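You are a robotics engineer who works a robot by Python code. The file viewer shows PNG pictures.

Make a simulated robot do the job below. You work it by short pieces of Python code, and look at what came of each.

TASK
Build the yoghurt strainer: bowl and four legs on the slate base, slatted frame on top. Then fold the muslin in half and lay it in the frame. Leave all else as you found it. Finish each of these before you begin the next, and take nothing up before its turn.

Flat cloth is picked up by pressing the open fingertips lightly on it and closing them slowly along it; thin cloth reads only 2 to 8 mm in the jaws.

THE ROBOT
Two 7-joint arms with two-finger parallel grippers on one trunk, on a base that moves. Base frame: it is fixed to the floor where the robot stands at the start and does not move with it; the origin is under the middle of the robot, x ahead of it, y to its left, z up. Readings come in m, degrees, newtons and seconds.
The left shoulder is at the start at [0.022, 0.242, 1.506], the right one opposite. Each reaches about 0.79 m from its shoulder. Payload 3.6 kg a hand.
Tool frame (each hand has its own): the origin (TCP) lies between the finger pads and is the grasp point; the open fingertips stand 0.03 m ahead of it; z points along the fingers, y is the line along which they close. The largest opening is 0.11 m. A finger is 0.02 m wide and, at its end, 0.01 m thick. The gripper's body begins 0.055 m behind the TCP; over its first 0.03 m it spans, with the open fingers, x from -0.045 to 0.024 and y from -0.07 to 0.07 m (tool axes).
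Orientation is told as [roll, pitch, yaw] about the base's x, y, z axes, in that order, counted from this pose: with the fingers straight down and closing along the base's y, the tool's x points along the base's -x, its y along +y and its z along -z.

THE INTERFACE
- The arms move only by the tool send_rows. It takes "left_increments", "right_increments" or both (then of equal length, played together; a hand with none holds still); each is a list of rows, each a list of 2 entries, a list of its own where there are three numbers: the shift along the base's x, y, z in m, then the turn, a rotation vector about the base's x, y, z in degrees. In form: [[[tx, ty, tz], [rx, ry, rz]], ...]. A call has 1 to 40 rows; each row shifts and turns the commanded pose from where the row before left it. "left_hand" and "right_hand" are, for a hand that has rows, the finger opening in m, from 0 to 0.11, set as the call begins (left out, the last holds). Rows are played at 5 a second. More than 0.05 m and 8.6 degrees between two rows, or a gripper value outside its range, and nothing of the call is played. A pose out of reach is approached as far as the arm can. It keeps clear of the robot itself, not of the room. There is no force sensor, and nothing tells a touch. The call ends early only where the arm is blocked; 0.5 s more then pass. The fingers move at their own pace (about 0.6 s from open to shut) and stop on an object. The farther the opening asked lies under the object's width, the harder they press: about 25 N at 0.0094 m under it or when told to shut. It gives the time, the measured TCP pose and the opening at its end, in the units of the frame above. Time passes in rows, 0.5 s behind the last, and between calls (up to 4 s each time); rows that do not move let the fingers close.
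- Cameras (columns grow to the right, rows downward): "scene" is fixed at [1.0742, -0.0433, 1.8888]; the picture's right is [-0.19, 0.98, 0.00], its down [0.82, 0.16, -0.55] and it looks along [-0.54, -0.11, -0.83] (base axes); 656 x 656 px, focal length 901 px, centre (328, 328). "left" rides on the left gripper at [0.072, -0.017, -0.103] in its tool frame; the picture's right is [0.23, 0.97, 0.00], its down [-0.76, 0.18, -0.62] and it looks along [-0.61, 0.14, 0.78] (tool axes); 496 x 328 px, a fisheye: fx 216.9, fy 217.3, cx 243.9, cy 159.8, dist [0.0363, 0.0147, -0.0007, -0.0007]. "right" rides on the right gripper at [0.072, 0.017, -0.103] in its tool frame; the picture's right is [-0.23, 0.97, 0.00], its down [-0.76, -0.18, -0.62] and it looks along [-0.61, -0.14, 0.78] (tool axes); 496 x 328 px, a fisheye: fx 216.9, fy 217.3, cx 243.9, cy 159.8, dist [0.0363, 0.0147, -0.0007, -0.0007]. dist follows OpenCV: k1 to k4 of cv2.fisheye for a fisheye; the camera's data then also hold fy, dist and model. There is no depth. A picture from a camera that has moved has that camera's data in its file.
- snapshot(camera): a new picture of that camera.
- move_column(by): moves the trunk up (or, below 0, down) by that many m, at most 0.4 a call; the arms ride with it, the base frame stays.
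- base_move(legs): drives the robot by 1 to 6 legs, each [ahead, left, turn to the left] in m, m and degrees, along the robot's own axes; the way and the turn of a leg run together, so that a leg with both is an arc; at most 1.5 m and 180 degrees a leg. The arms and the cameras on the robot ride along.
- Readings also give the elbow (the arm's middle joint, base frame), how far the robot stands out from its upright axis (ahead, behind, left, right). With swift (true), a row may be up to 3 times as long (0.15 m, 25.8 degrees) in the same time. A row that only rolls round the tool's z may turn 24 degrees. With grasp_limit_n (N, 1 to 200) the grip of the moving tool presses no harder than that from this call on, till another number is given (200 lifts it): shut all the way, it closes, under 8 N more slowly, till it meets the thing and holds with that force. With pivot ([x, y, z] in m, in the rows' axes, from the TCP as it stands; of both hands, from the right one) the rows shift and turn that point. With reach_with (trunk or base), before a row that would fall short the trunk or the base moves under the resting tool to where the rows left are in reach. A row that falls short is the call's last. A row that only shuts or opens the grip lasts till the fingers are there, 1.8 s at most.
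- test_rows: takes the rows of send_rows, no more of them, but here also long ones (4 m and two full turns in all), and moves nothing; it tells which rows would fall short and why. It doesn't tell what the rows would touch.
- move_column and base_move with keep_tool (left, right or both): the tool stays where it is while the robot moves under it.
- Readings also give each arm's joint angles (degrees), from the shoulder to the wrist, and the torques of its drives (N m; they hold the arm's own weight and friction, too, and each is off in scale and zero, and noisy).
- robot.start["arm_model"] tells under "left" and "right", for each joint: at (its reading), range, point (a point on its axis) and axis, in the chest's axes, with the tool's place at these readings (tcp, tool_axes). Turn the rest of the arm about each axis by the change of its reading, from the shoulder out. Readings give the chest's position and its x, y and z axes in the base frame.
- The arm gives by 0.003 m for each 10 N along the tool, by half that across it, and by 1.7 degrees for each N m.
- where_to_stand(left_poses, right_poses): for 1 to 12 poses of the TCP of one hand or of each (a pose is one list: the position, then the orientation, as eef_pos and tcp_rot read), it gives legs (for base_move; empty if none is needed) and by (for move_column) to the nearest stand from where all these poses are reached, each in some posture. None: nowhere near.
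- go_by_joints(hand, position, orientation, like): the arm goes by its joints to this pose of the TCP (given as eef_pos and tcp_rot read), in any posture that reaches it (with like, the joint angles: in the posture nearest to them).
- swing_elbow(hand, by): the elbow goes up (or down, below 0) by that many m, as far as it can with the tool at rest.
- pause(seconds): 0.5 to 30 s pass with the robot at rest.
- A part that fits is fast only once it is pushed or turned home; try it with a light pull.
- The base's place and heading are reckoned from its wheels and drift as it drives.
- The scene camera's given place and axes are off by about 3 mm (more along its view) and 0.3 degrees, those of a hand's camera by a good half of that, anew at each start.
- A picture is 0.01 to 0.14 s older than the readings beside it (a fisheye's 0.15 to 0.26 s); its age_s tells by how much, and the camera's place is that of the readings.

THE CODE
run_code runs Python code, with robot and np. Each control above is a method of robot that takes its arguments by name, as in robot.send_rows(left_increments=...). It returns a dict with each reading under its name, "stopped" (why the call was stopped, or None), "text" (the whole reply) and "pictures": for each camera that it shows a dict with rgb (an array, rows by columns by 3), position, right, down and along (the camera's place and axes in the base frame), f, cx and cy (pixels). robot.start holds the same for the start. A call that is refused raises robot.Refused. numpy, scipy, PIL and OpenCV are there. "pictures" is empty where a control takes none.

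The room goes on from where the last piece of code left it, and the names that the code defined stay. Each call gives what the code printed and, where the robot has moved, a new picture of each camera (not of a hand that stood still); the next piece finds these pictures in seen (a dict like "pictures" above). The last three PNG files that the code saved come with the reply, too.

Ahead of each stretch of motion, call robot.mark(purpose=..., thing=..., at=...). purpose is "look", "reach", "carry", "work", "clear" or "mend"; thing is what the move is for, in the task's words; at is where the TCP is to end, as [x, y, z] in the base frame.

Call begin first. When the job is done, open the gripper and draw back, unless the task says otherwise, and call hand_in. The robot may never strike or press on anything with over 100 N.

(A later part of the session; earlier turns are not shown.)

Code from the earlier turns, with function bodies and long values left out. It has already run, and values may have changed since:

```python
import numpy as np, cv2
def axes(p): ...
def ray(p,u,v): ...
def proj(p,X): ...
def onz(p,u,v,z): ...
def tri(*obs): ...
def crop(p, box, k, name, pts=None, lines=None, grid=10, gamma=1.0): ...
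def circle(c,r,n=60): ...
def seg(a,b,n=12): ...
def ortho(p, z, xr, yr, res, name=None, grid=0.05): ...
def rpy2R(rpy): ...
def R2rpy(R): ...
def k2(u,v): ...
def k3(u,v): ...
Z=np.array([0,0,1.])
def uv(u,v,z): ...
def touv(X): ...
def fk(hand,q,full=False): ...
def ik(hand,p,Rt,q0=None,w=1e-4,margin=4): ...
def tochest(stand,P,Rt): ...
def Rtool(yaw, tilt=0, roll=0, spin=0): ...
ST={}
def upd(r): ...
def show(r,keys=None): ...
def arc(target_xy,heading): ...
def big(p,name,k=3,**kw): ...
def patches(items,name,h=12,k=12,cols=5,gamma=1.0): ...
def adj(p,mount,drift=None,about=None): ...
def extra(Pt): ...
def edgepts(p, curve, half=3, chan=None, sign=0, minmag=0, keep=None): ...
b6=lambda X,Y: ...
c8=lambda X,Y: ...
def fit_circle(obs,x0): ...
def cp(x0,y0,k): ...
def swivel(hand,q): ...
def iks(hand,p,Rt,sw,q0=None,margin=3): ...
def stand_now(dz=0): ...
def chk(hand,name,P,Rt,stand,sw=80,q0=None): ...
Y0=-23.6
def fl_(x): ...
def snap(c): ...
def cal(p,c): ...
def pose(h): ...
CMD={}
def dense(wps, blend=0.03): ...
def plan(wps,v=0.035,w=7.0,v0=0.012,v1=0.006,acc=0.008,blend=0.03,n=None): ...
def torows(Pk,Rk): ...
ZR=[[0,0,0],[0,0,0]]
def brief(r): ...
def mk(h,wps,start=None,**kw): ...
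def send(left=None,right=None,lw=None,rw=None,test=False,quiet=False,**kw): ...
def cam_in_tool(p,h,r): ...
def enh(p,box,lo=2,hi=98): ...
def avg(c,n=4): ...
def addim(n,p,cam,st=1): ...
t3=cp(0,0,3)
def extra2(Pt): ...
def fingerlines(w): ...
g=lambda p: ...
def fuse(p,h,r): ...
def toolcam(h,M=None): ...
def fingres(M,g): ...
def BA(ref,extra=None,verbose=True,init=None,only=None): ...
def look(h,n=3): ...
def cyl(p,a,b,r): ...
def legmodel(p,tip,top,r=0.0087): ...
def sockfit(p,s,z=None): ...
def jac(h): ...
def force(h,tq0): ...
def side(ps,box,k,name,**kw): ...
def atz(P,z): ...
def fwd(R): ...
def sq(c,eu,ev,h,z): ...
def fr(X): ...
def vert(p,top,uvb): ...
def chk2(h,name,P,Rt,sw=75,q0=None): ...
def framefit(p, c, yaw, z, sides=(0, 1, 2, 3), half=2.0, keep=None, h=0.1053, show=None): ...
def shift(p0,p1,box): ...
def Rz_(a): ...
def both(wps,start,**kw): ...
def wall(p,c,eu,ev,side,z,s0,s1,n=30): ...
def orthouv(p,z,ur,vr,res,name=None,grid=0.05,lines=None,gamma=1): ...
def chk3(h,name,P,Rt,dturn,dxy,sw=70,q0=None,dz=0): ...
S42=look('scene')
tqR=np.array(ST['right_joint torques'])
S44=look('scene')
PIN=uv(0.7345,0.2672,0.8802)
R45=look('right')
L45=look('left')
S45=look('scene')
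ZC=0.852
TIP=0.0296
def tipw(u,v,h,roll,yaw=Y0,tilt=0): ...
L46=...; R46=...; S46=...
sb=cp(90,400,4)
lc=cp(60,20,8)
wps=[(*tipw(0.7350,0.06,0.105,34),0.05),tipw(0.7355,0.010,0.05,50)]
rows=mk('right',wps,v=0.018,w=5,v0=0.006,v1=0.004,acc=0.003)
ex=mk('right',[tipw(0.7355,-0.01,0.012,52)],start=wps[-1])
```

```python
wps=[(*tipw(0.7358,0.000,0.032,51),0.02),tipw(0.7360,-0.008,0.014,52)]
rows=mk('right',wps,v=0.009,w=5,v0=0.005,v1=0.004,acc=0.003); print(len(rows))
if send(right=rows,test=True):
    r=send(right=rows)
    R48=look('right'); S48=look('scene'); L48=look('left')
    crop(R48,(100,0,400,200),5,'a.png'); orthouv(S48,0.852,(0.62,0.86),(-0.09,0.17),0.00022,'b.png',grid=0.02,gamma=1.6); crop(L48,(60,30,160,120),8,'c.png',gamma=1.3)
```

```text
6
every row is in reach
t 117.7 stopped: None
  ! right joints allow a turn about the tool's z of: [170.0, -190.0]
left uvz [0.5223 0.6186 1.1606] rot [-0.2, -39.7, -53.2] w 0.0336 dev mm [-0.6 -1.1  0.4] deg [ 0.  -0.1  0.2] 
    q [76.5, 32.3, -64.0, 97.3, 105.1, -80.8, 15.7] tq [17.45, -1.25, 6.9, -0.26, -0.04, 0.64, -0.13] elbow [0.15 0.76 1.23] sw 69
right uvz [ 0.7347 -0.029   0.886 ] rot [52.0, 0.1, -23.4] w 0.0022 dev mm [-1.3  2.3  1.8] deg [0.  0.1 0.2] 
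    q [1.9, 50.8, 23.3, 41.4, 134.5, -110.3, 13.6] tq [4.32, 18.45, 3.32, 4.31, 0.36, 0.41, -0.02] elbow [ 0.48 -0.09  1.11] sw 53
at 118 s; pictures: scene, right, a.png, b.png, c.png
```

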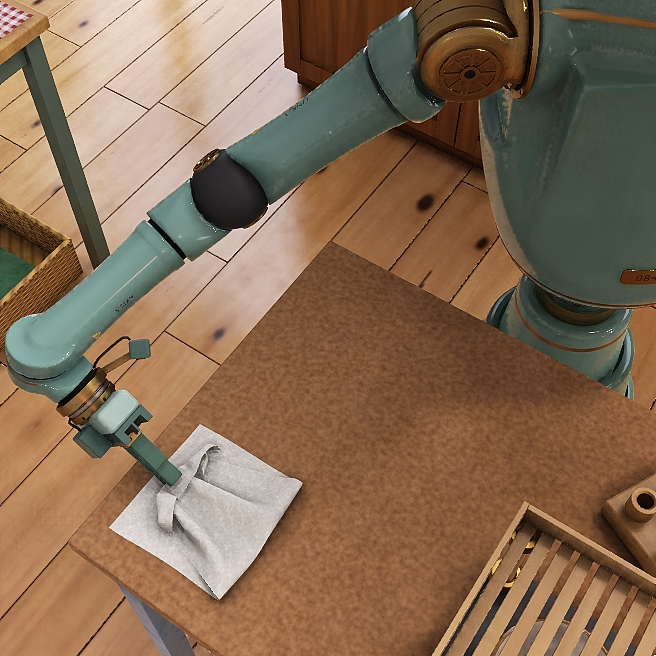

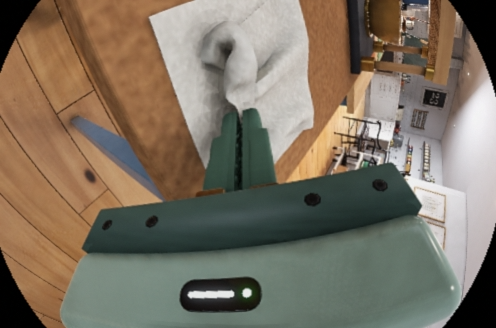

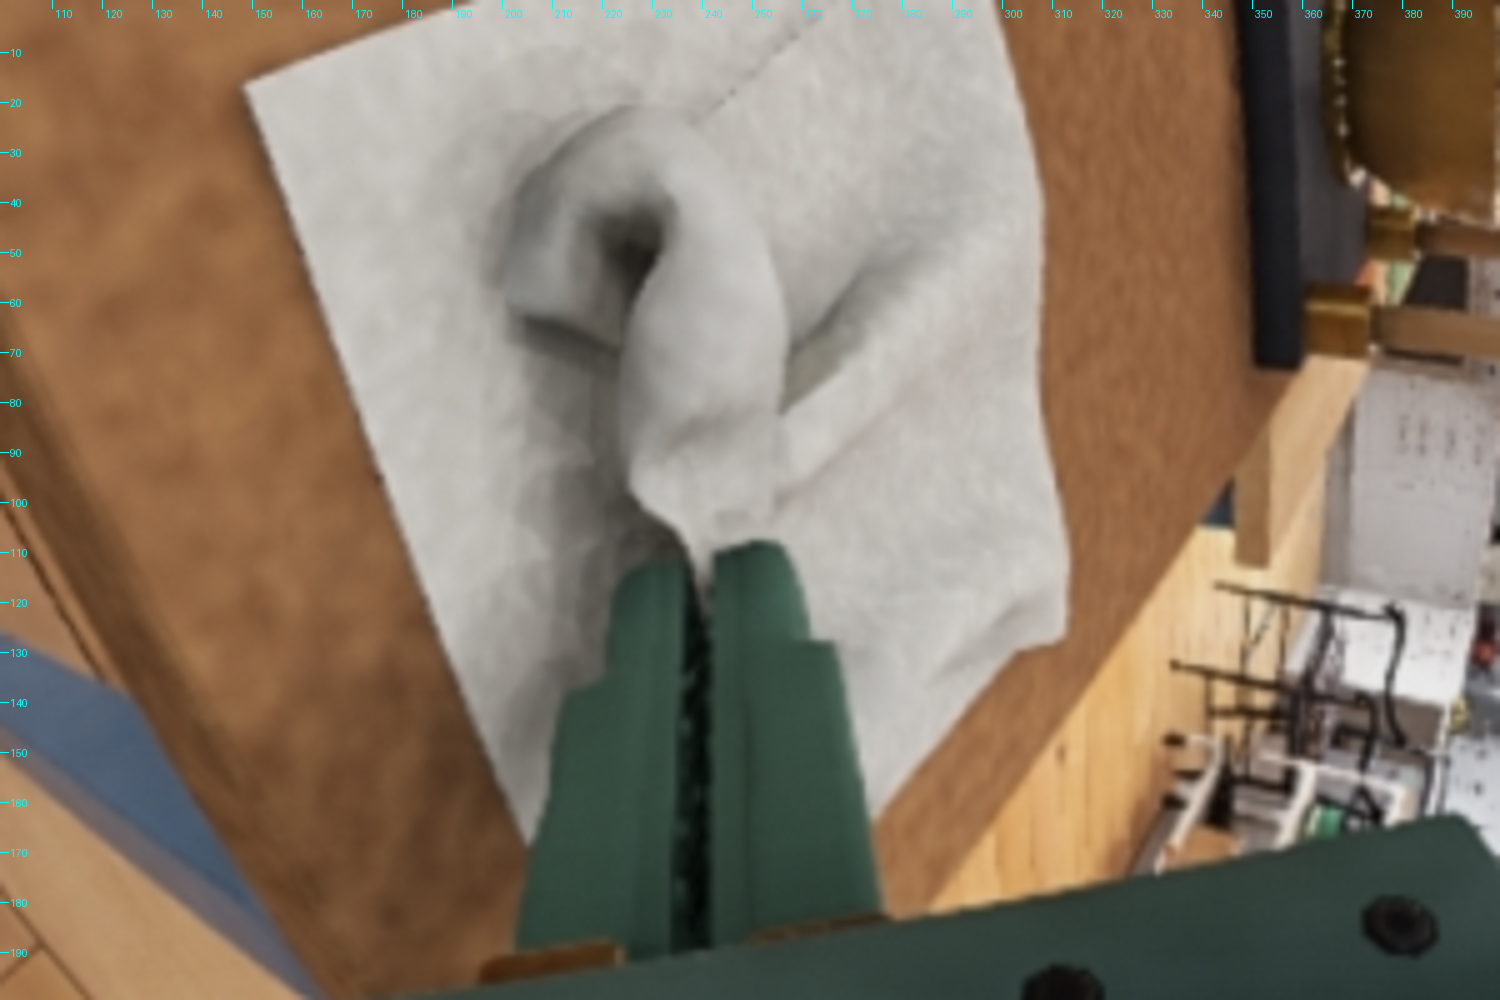

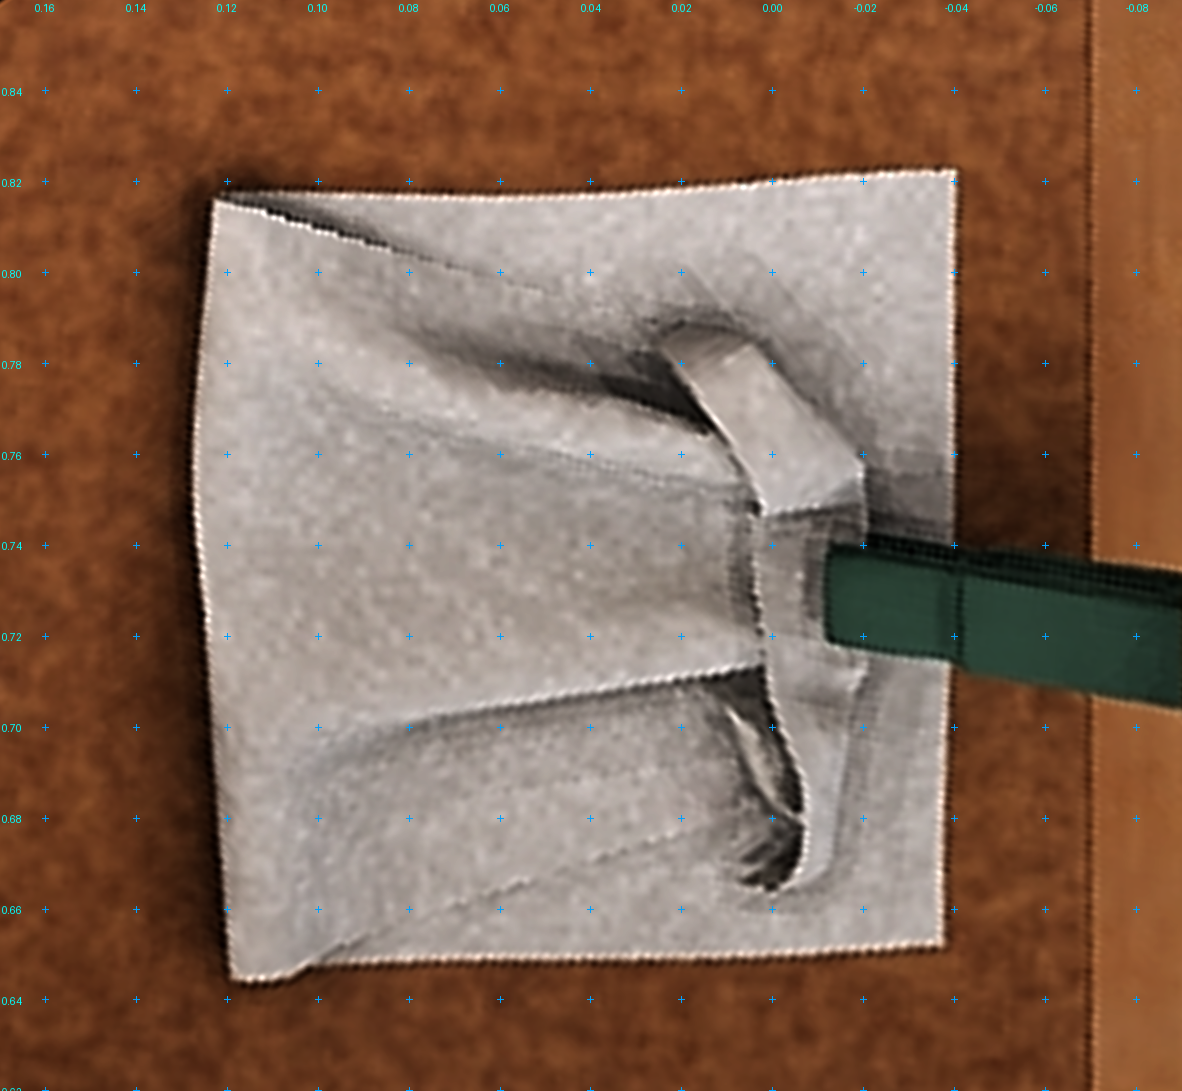

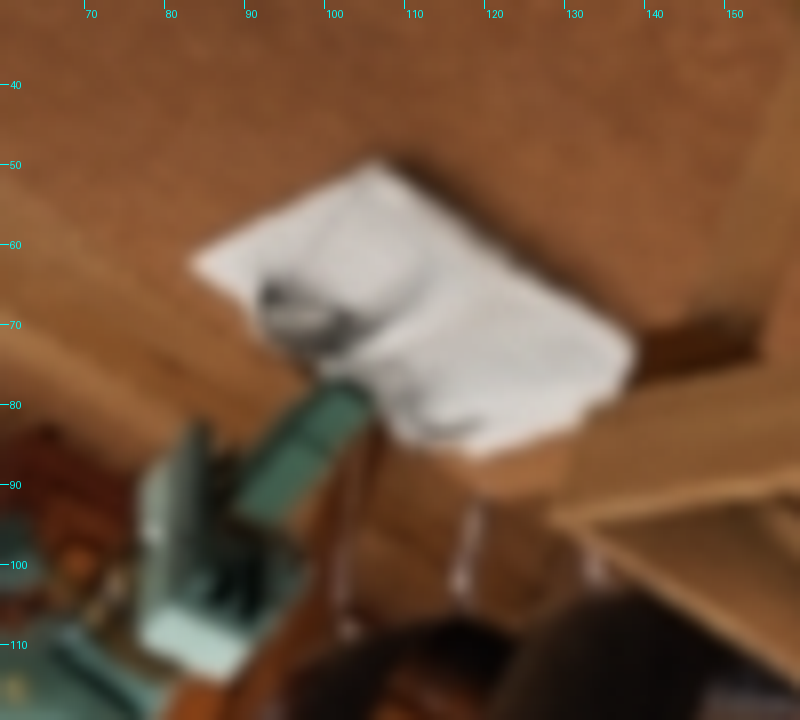

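```python
ps=look('scene'); pl=look('left'); pr=look('right')
big(ps,'a.png')
orthouv(ps,0.852,(0.62,0.86),(-0.09,0.17),0.00022,'b.png',grid=0.02,gamma=1.6)
big(pr,'c.png')
print(pose('right'))
```

```text
(array([ 0.6617, -0.3207,  0.886 ]), array([[-0.9178,  0.2458,  0.312 ],
       [ 0.3971,  0.5645,  0.7236],
       [ 0.0017,  0.788 , -0.6157]]))
at 118 s; pictures: a.png, b.png, c.png
```

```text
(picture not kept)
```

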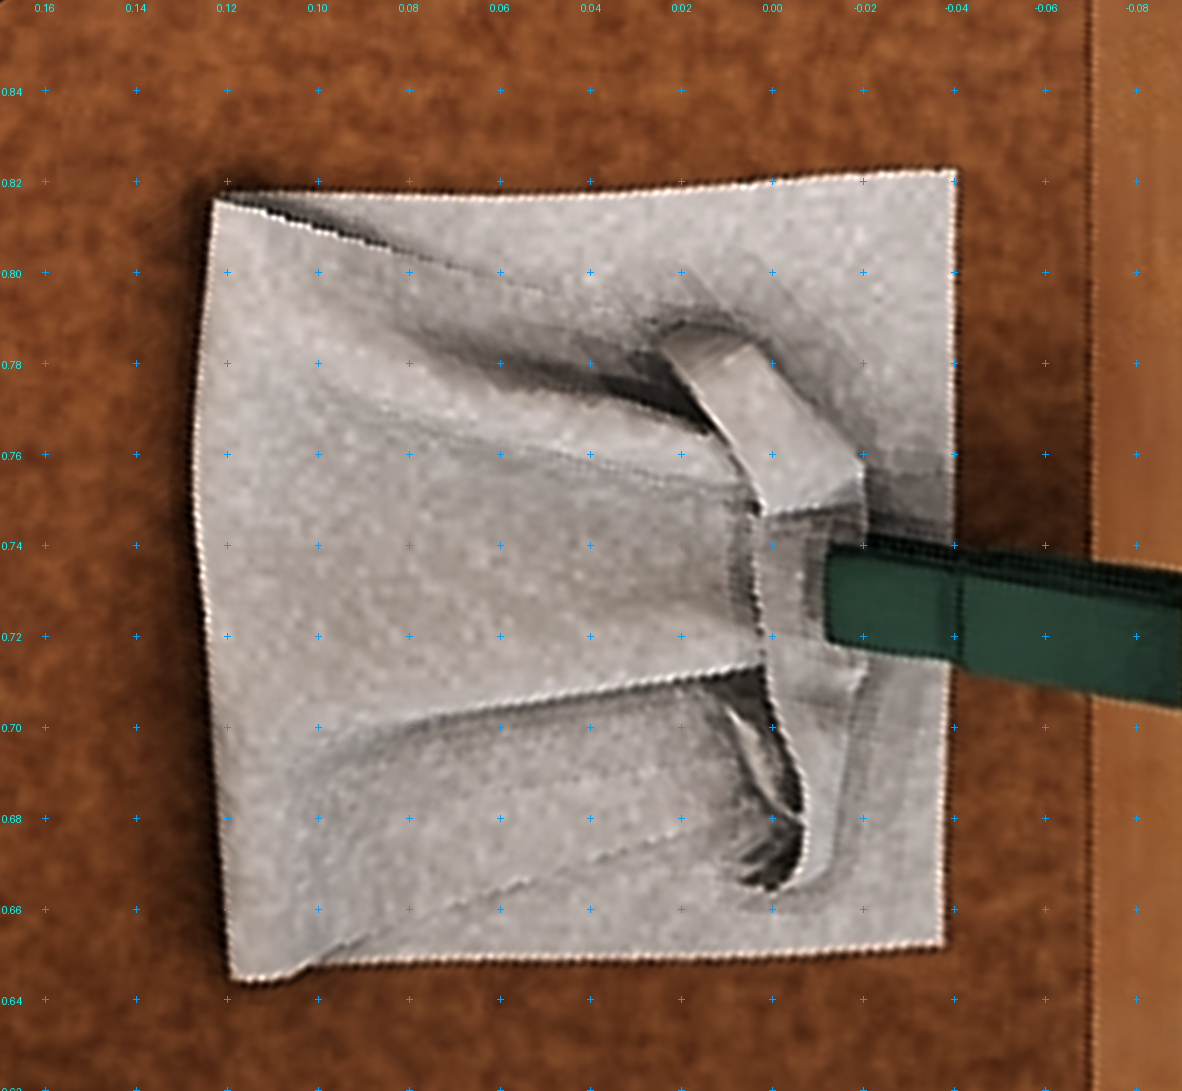

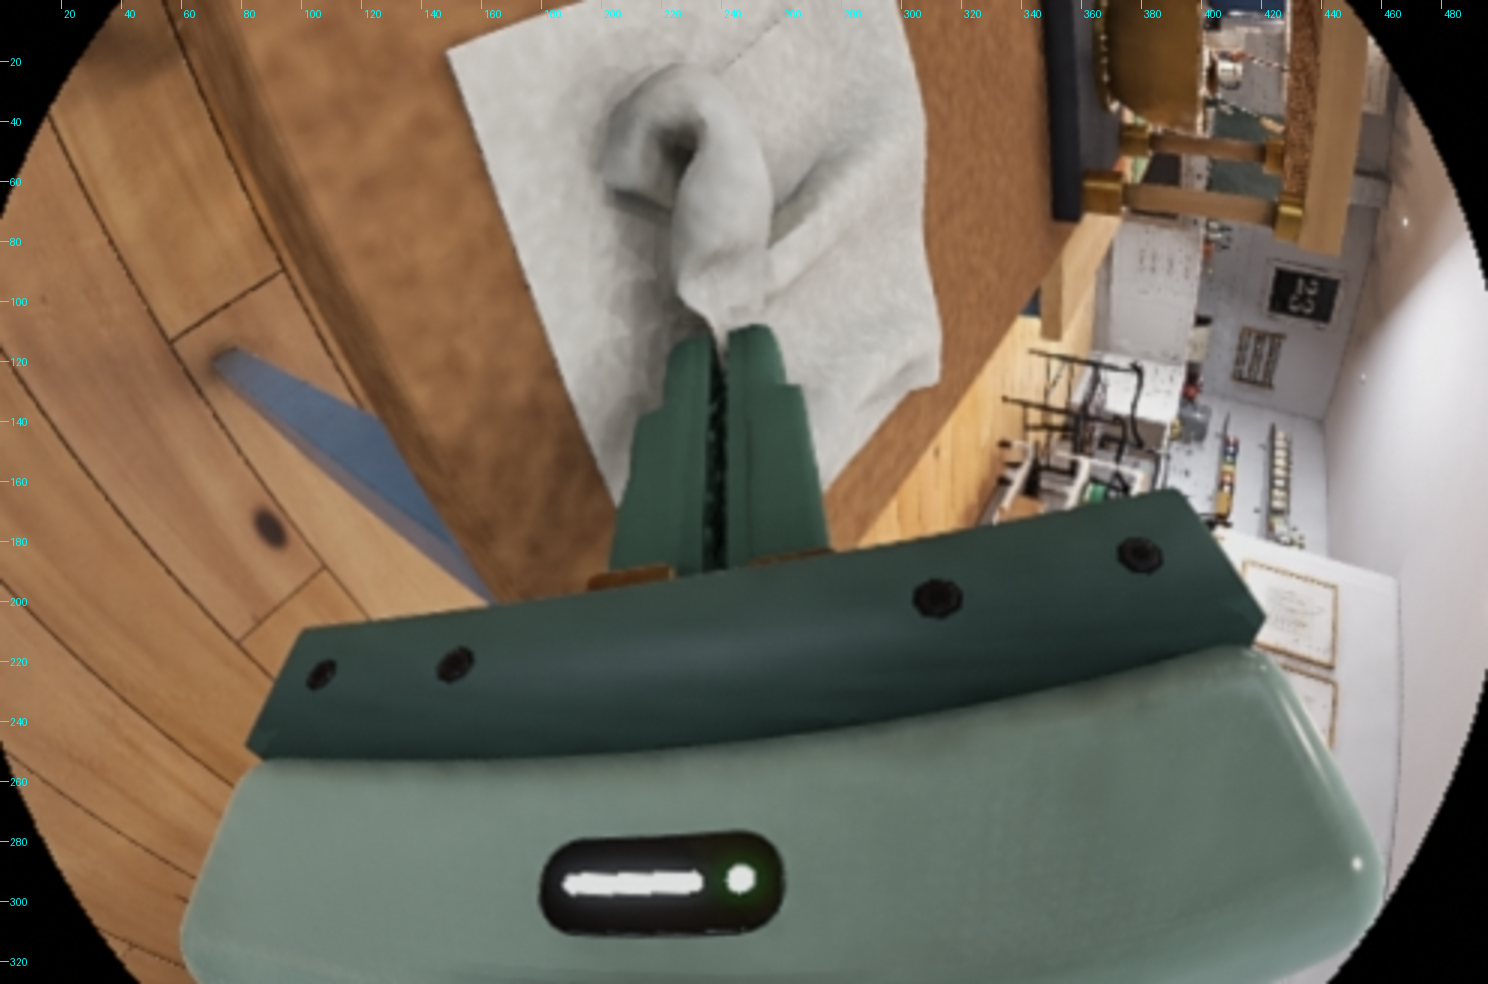

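```python
P0,R0=CMD['right']
print(touv(P0))
P1=P0-R0[:,2]*0.03+Z*0.004
P2=uv(0.7347,-0.05,0.95); R2=Rtool(Y0,0,25)
rows=mk('right',[(P1,R0,0.01),(P2,R2)],v=0.10)
print(len(rows))
robot.mark(purpose='clear',thing='muslin',at=list(P2))
r=send(right=[ZR]*2+rows,rw=0.014,grasp_limit_n=15)
ps=look('scene'); pr=look('right')
orthouv(ps,0.852,(0.62,0.86),(-0.09,0.17),0.00022,'b.png',grid=0.02,gamma=1.6)
big(pr,'c.png')
crop(ps,(90,400,330,620),6,'a.png',gamma=1.6)
```

```text
[ 0.736  -0.0313  0.8842]
15
t 121.7 stopped: None
  ! right joints allow a turn about the tool's z of: [150.0, -240.0]
left uvz [0.5224 0.6185 1.1606] rot [-0.2, -39.7, -53.2] w 0.0336 dev mm [-0.6 -1.2  0.4] deg [ 23.4 -49.3  16. ] 
    q [76.5, 32.3, -64.0, 97.3, 105.0, -80.8, 15.7] tq [17.49, -0.96, 6.76, -0.21, -0.06, 0.64, -0.09] elbow [0.15 0.76 1.22] sw 69
right uvz [ 0.7325 -0.048   0.9505] rot [75.1, 9.6, -45.1] w 0.0139 dev mm [-2.2  2.   0.5] deg [ 46.7 -21.  -24.3] 
    q [-9.3, 41.6, 47.3, 51.9, 148.5, -109.7, 33.5] tq [1.65, 16.63, 3.6, 6.14, 0.65, 0.7, 0.04] elbow [ 0.42 -0.1   1.08] sw 41
at 122 s; pictures: scene, right, b.png, c.png, a.png
```

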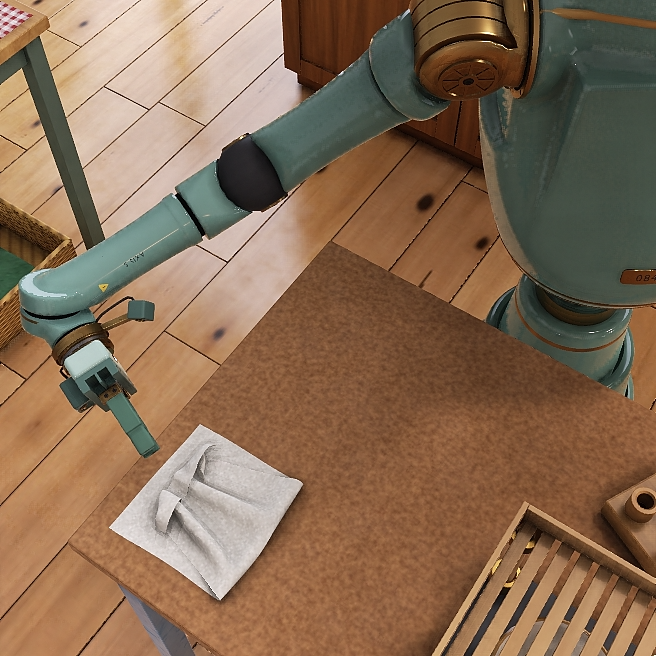

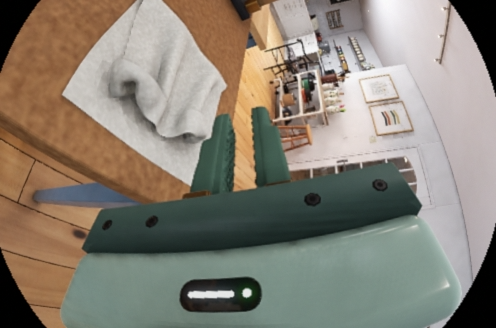

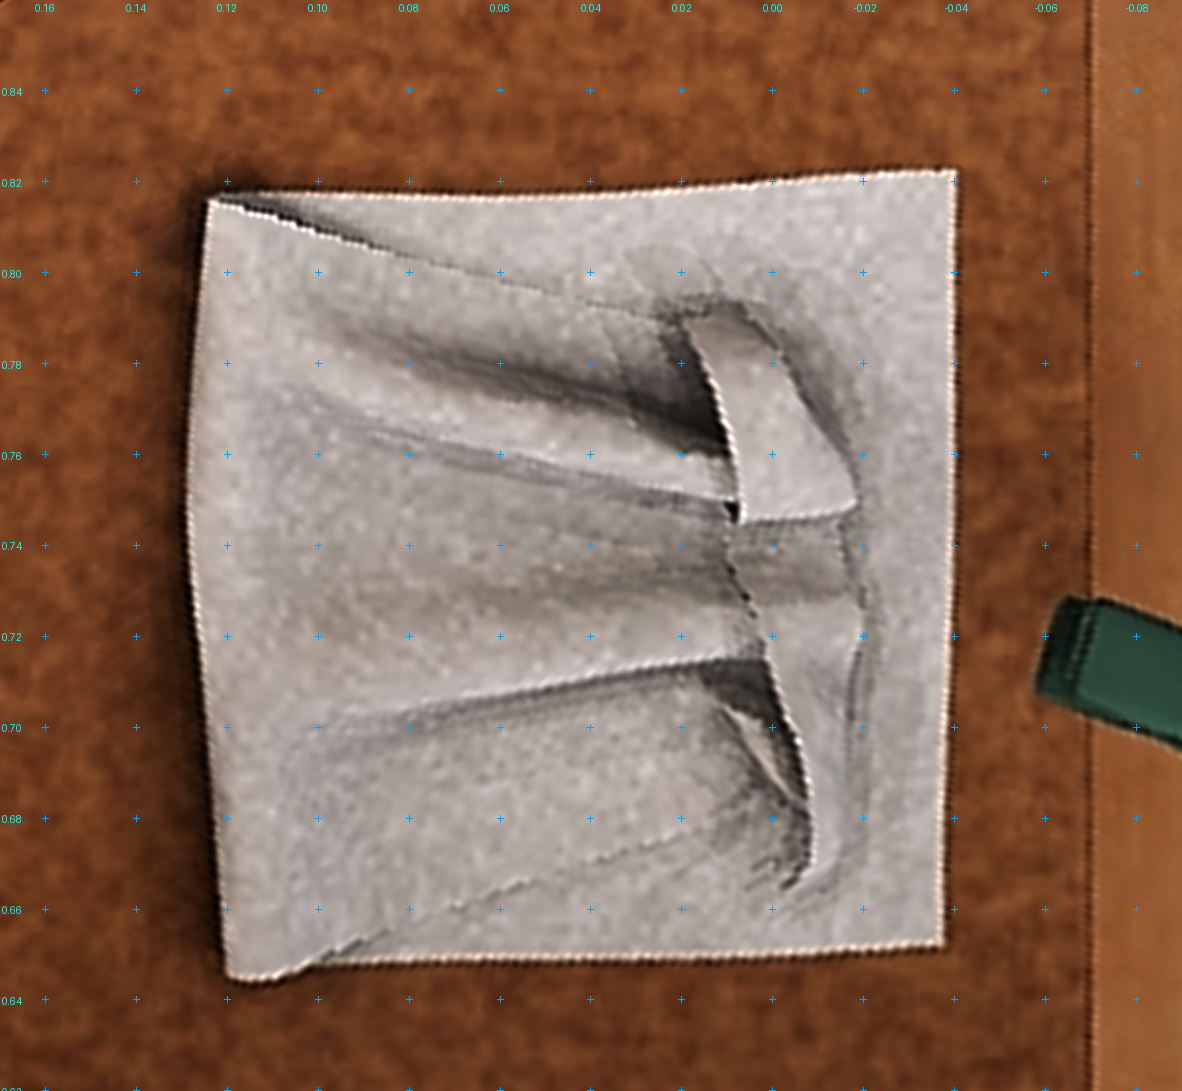

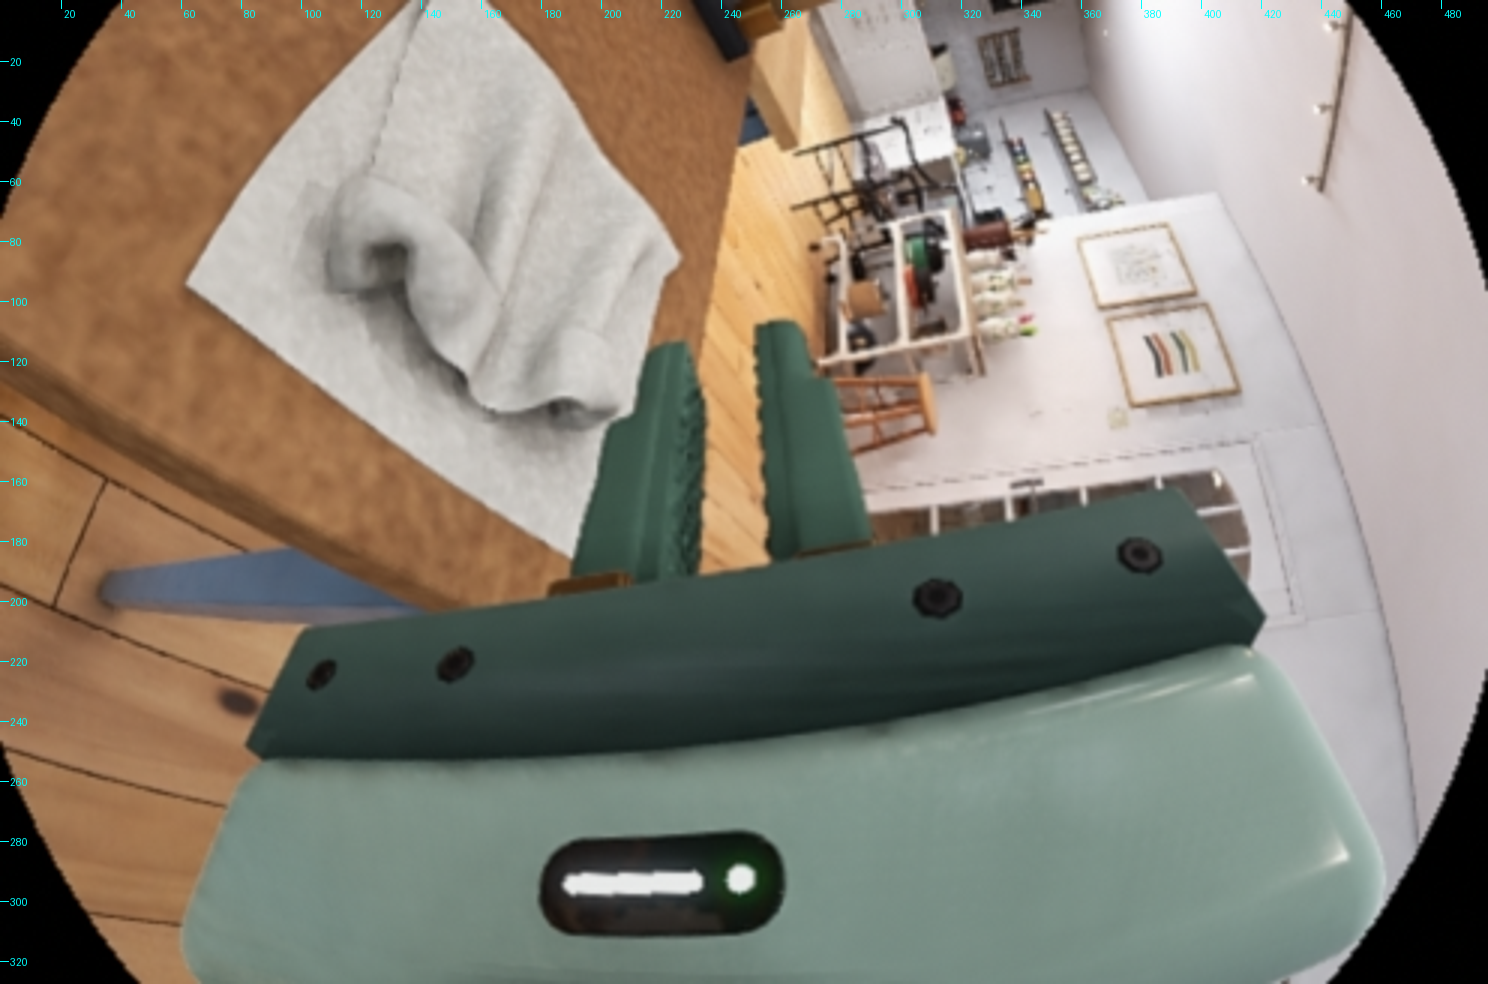

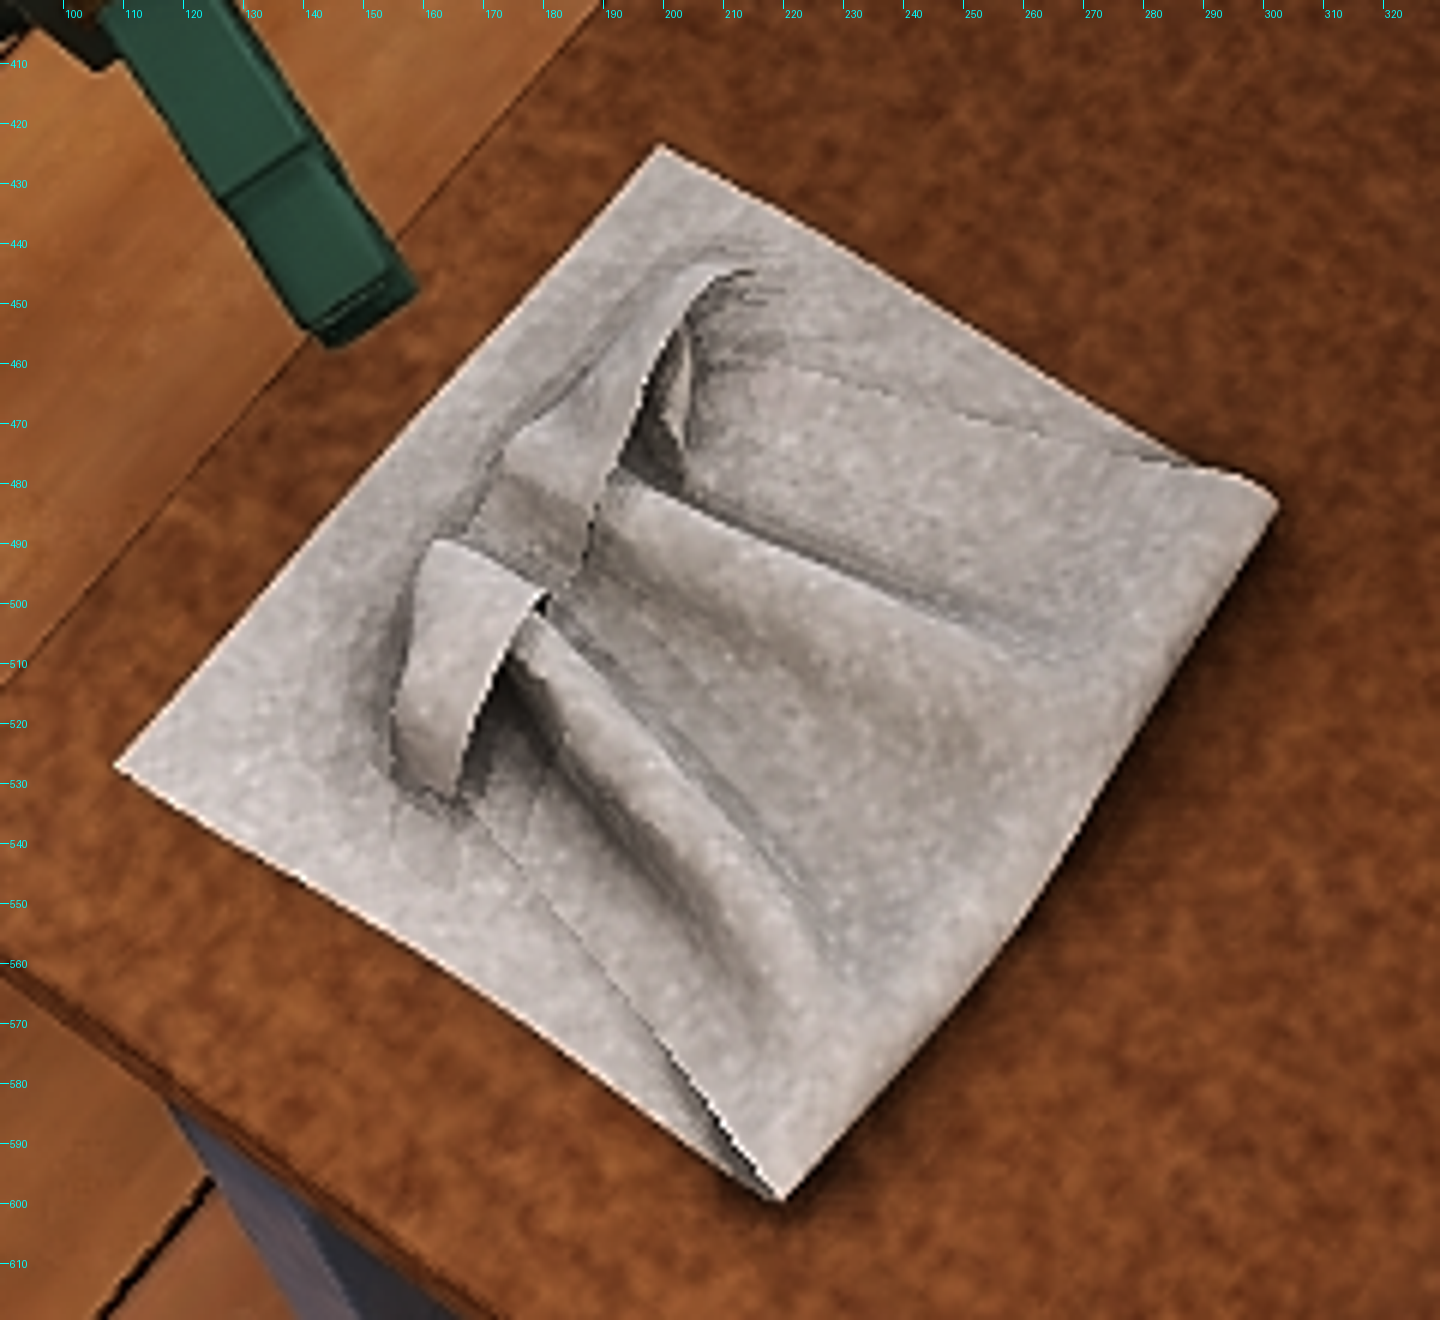

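```python
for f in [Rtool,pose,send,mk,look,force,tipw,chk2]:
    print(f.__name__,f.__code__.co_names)
R0=np.diag([-1.,1,-1])
print(pose('right')); print(CMD['right']); print(pose('left')); print(CMD['left']); print(Rtool(Y0,0,52))
import types
used=set()
for k,f in list(globals().items()):
    if isinstance(f,types.FunctionType):
        def names(c):
            s=set(c.co_names)
            for x in c.co_consts:
                if isinstance(x,types.CodeType): s|=names(x)
            return s
        used|={n for n in names(f.__code__) if n in globals() and not isinstance(globals()[n],(types.FunctionType,types.ModuleType))}
print(sorted(used))
```

```text
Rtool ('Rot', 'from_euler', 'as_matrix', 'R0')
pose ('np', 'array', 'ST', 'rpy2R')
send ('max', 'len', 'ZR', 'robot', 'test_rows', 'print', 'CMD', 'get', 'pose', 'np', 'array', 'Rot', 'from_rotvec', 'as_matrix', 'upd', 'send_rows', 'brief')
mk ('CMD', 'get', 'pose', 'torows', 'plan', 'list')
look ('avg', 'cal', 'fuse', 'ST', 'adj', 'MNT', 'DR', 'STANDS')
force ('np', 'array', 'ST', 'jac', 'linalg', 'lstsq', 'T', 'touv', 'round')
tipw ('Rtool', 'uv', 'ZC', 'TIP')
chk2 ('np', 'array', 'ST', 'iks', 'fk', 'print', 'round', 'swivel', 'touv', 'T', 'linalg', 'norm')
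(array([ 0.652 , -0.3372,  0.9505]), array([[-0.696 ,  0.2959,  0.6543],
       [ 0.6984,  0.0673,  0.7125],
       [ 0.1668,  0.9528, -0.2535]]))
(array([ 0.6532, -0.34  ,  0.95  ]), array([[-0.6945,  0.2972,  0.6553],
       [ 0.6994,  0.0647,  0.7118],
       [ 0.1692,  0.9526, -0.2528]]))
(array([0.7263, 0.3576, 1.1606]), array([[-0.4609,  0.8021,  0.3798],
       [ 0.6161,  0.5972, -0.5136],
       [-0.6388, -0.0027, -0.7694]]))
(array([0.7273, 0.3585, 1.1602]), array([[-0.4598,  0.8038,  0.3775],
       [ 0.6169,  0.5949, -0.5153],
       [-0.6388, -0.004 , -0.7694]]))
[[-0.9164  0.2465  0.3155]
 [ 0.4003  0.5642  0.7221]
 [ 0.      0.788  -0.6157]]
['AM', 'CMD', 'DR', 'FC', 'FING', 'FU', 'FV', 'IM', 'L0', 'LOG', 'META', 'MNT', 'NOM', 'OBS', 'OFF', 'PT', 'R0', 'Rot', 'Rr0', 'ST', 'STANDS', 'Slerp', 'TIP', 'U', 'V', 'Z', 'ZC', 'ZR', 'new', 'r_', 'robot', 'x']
at 122 s; pictures: none, as the robot has not moved
```

```python
ps=look('scene',6); pr=look('right',6); pl=look('left',6)
S50,R50,L50=ps,pr,pl
def stretch(p,box,k,name,lo=None,hi=None,pts=None,lines=None,grid=10):
    q=dict(p); a=p['rgb'].astype(float)
    sub=a[box[1]:box[3],box[0]:box[2]].mean(2)
    lo=np.percentile(sub,20) if lo is None else lo; hi=np.percentile(sub,99.7) if hi is None else hi
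    q['rgb']=np.clip((a-lo)/(hi-lo)*255,0,255).astype(np.uint8)
    crop(q,box,k,name,pts=pts,lines=lines,grid=grid)
stretch(pr,(90,40,230,160),10,'a.png',lo=90,hi=220)
stretch(ps,(135,425,240,550),12,'b.png',lo=90,hi=225)
big(pl,'c.png')
print(touv(pr['position']),touv(ps['position']))
import inspect
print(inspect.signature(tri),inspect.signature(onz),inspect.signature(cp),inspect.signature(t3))
```

```text
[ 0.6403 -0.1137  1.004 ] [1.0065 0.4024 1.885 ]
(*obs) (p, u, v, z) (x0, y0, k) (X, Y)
at 122 s; pictures: a.png, b.png, c.png
```

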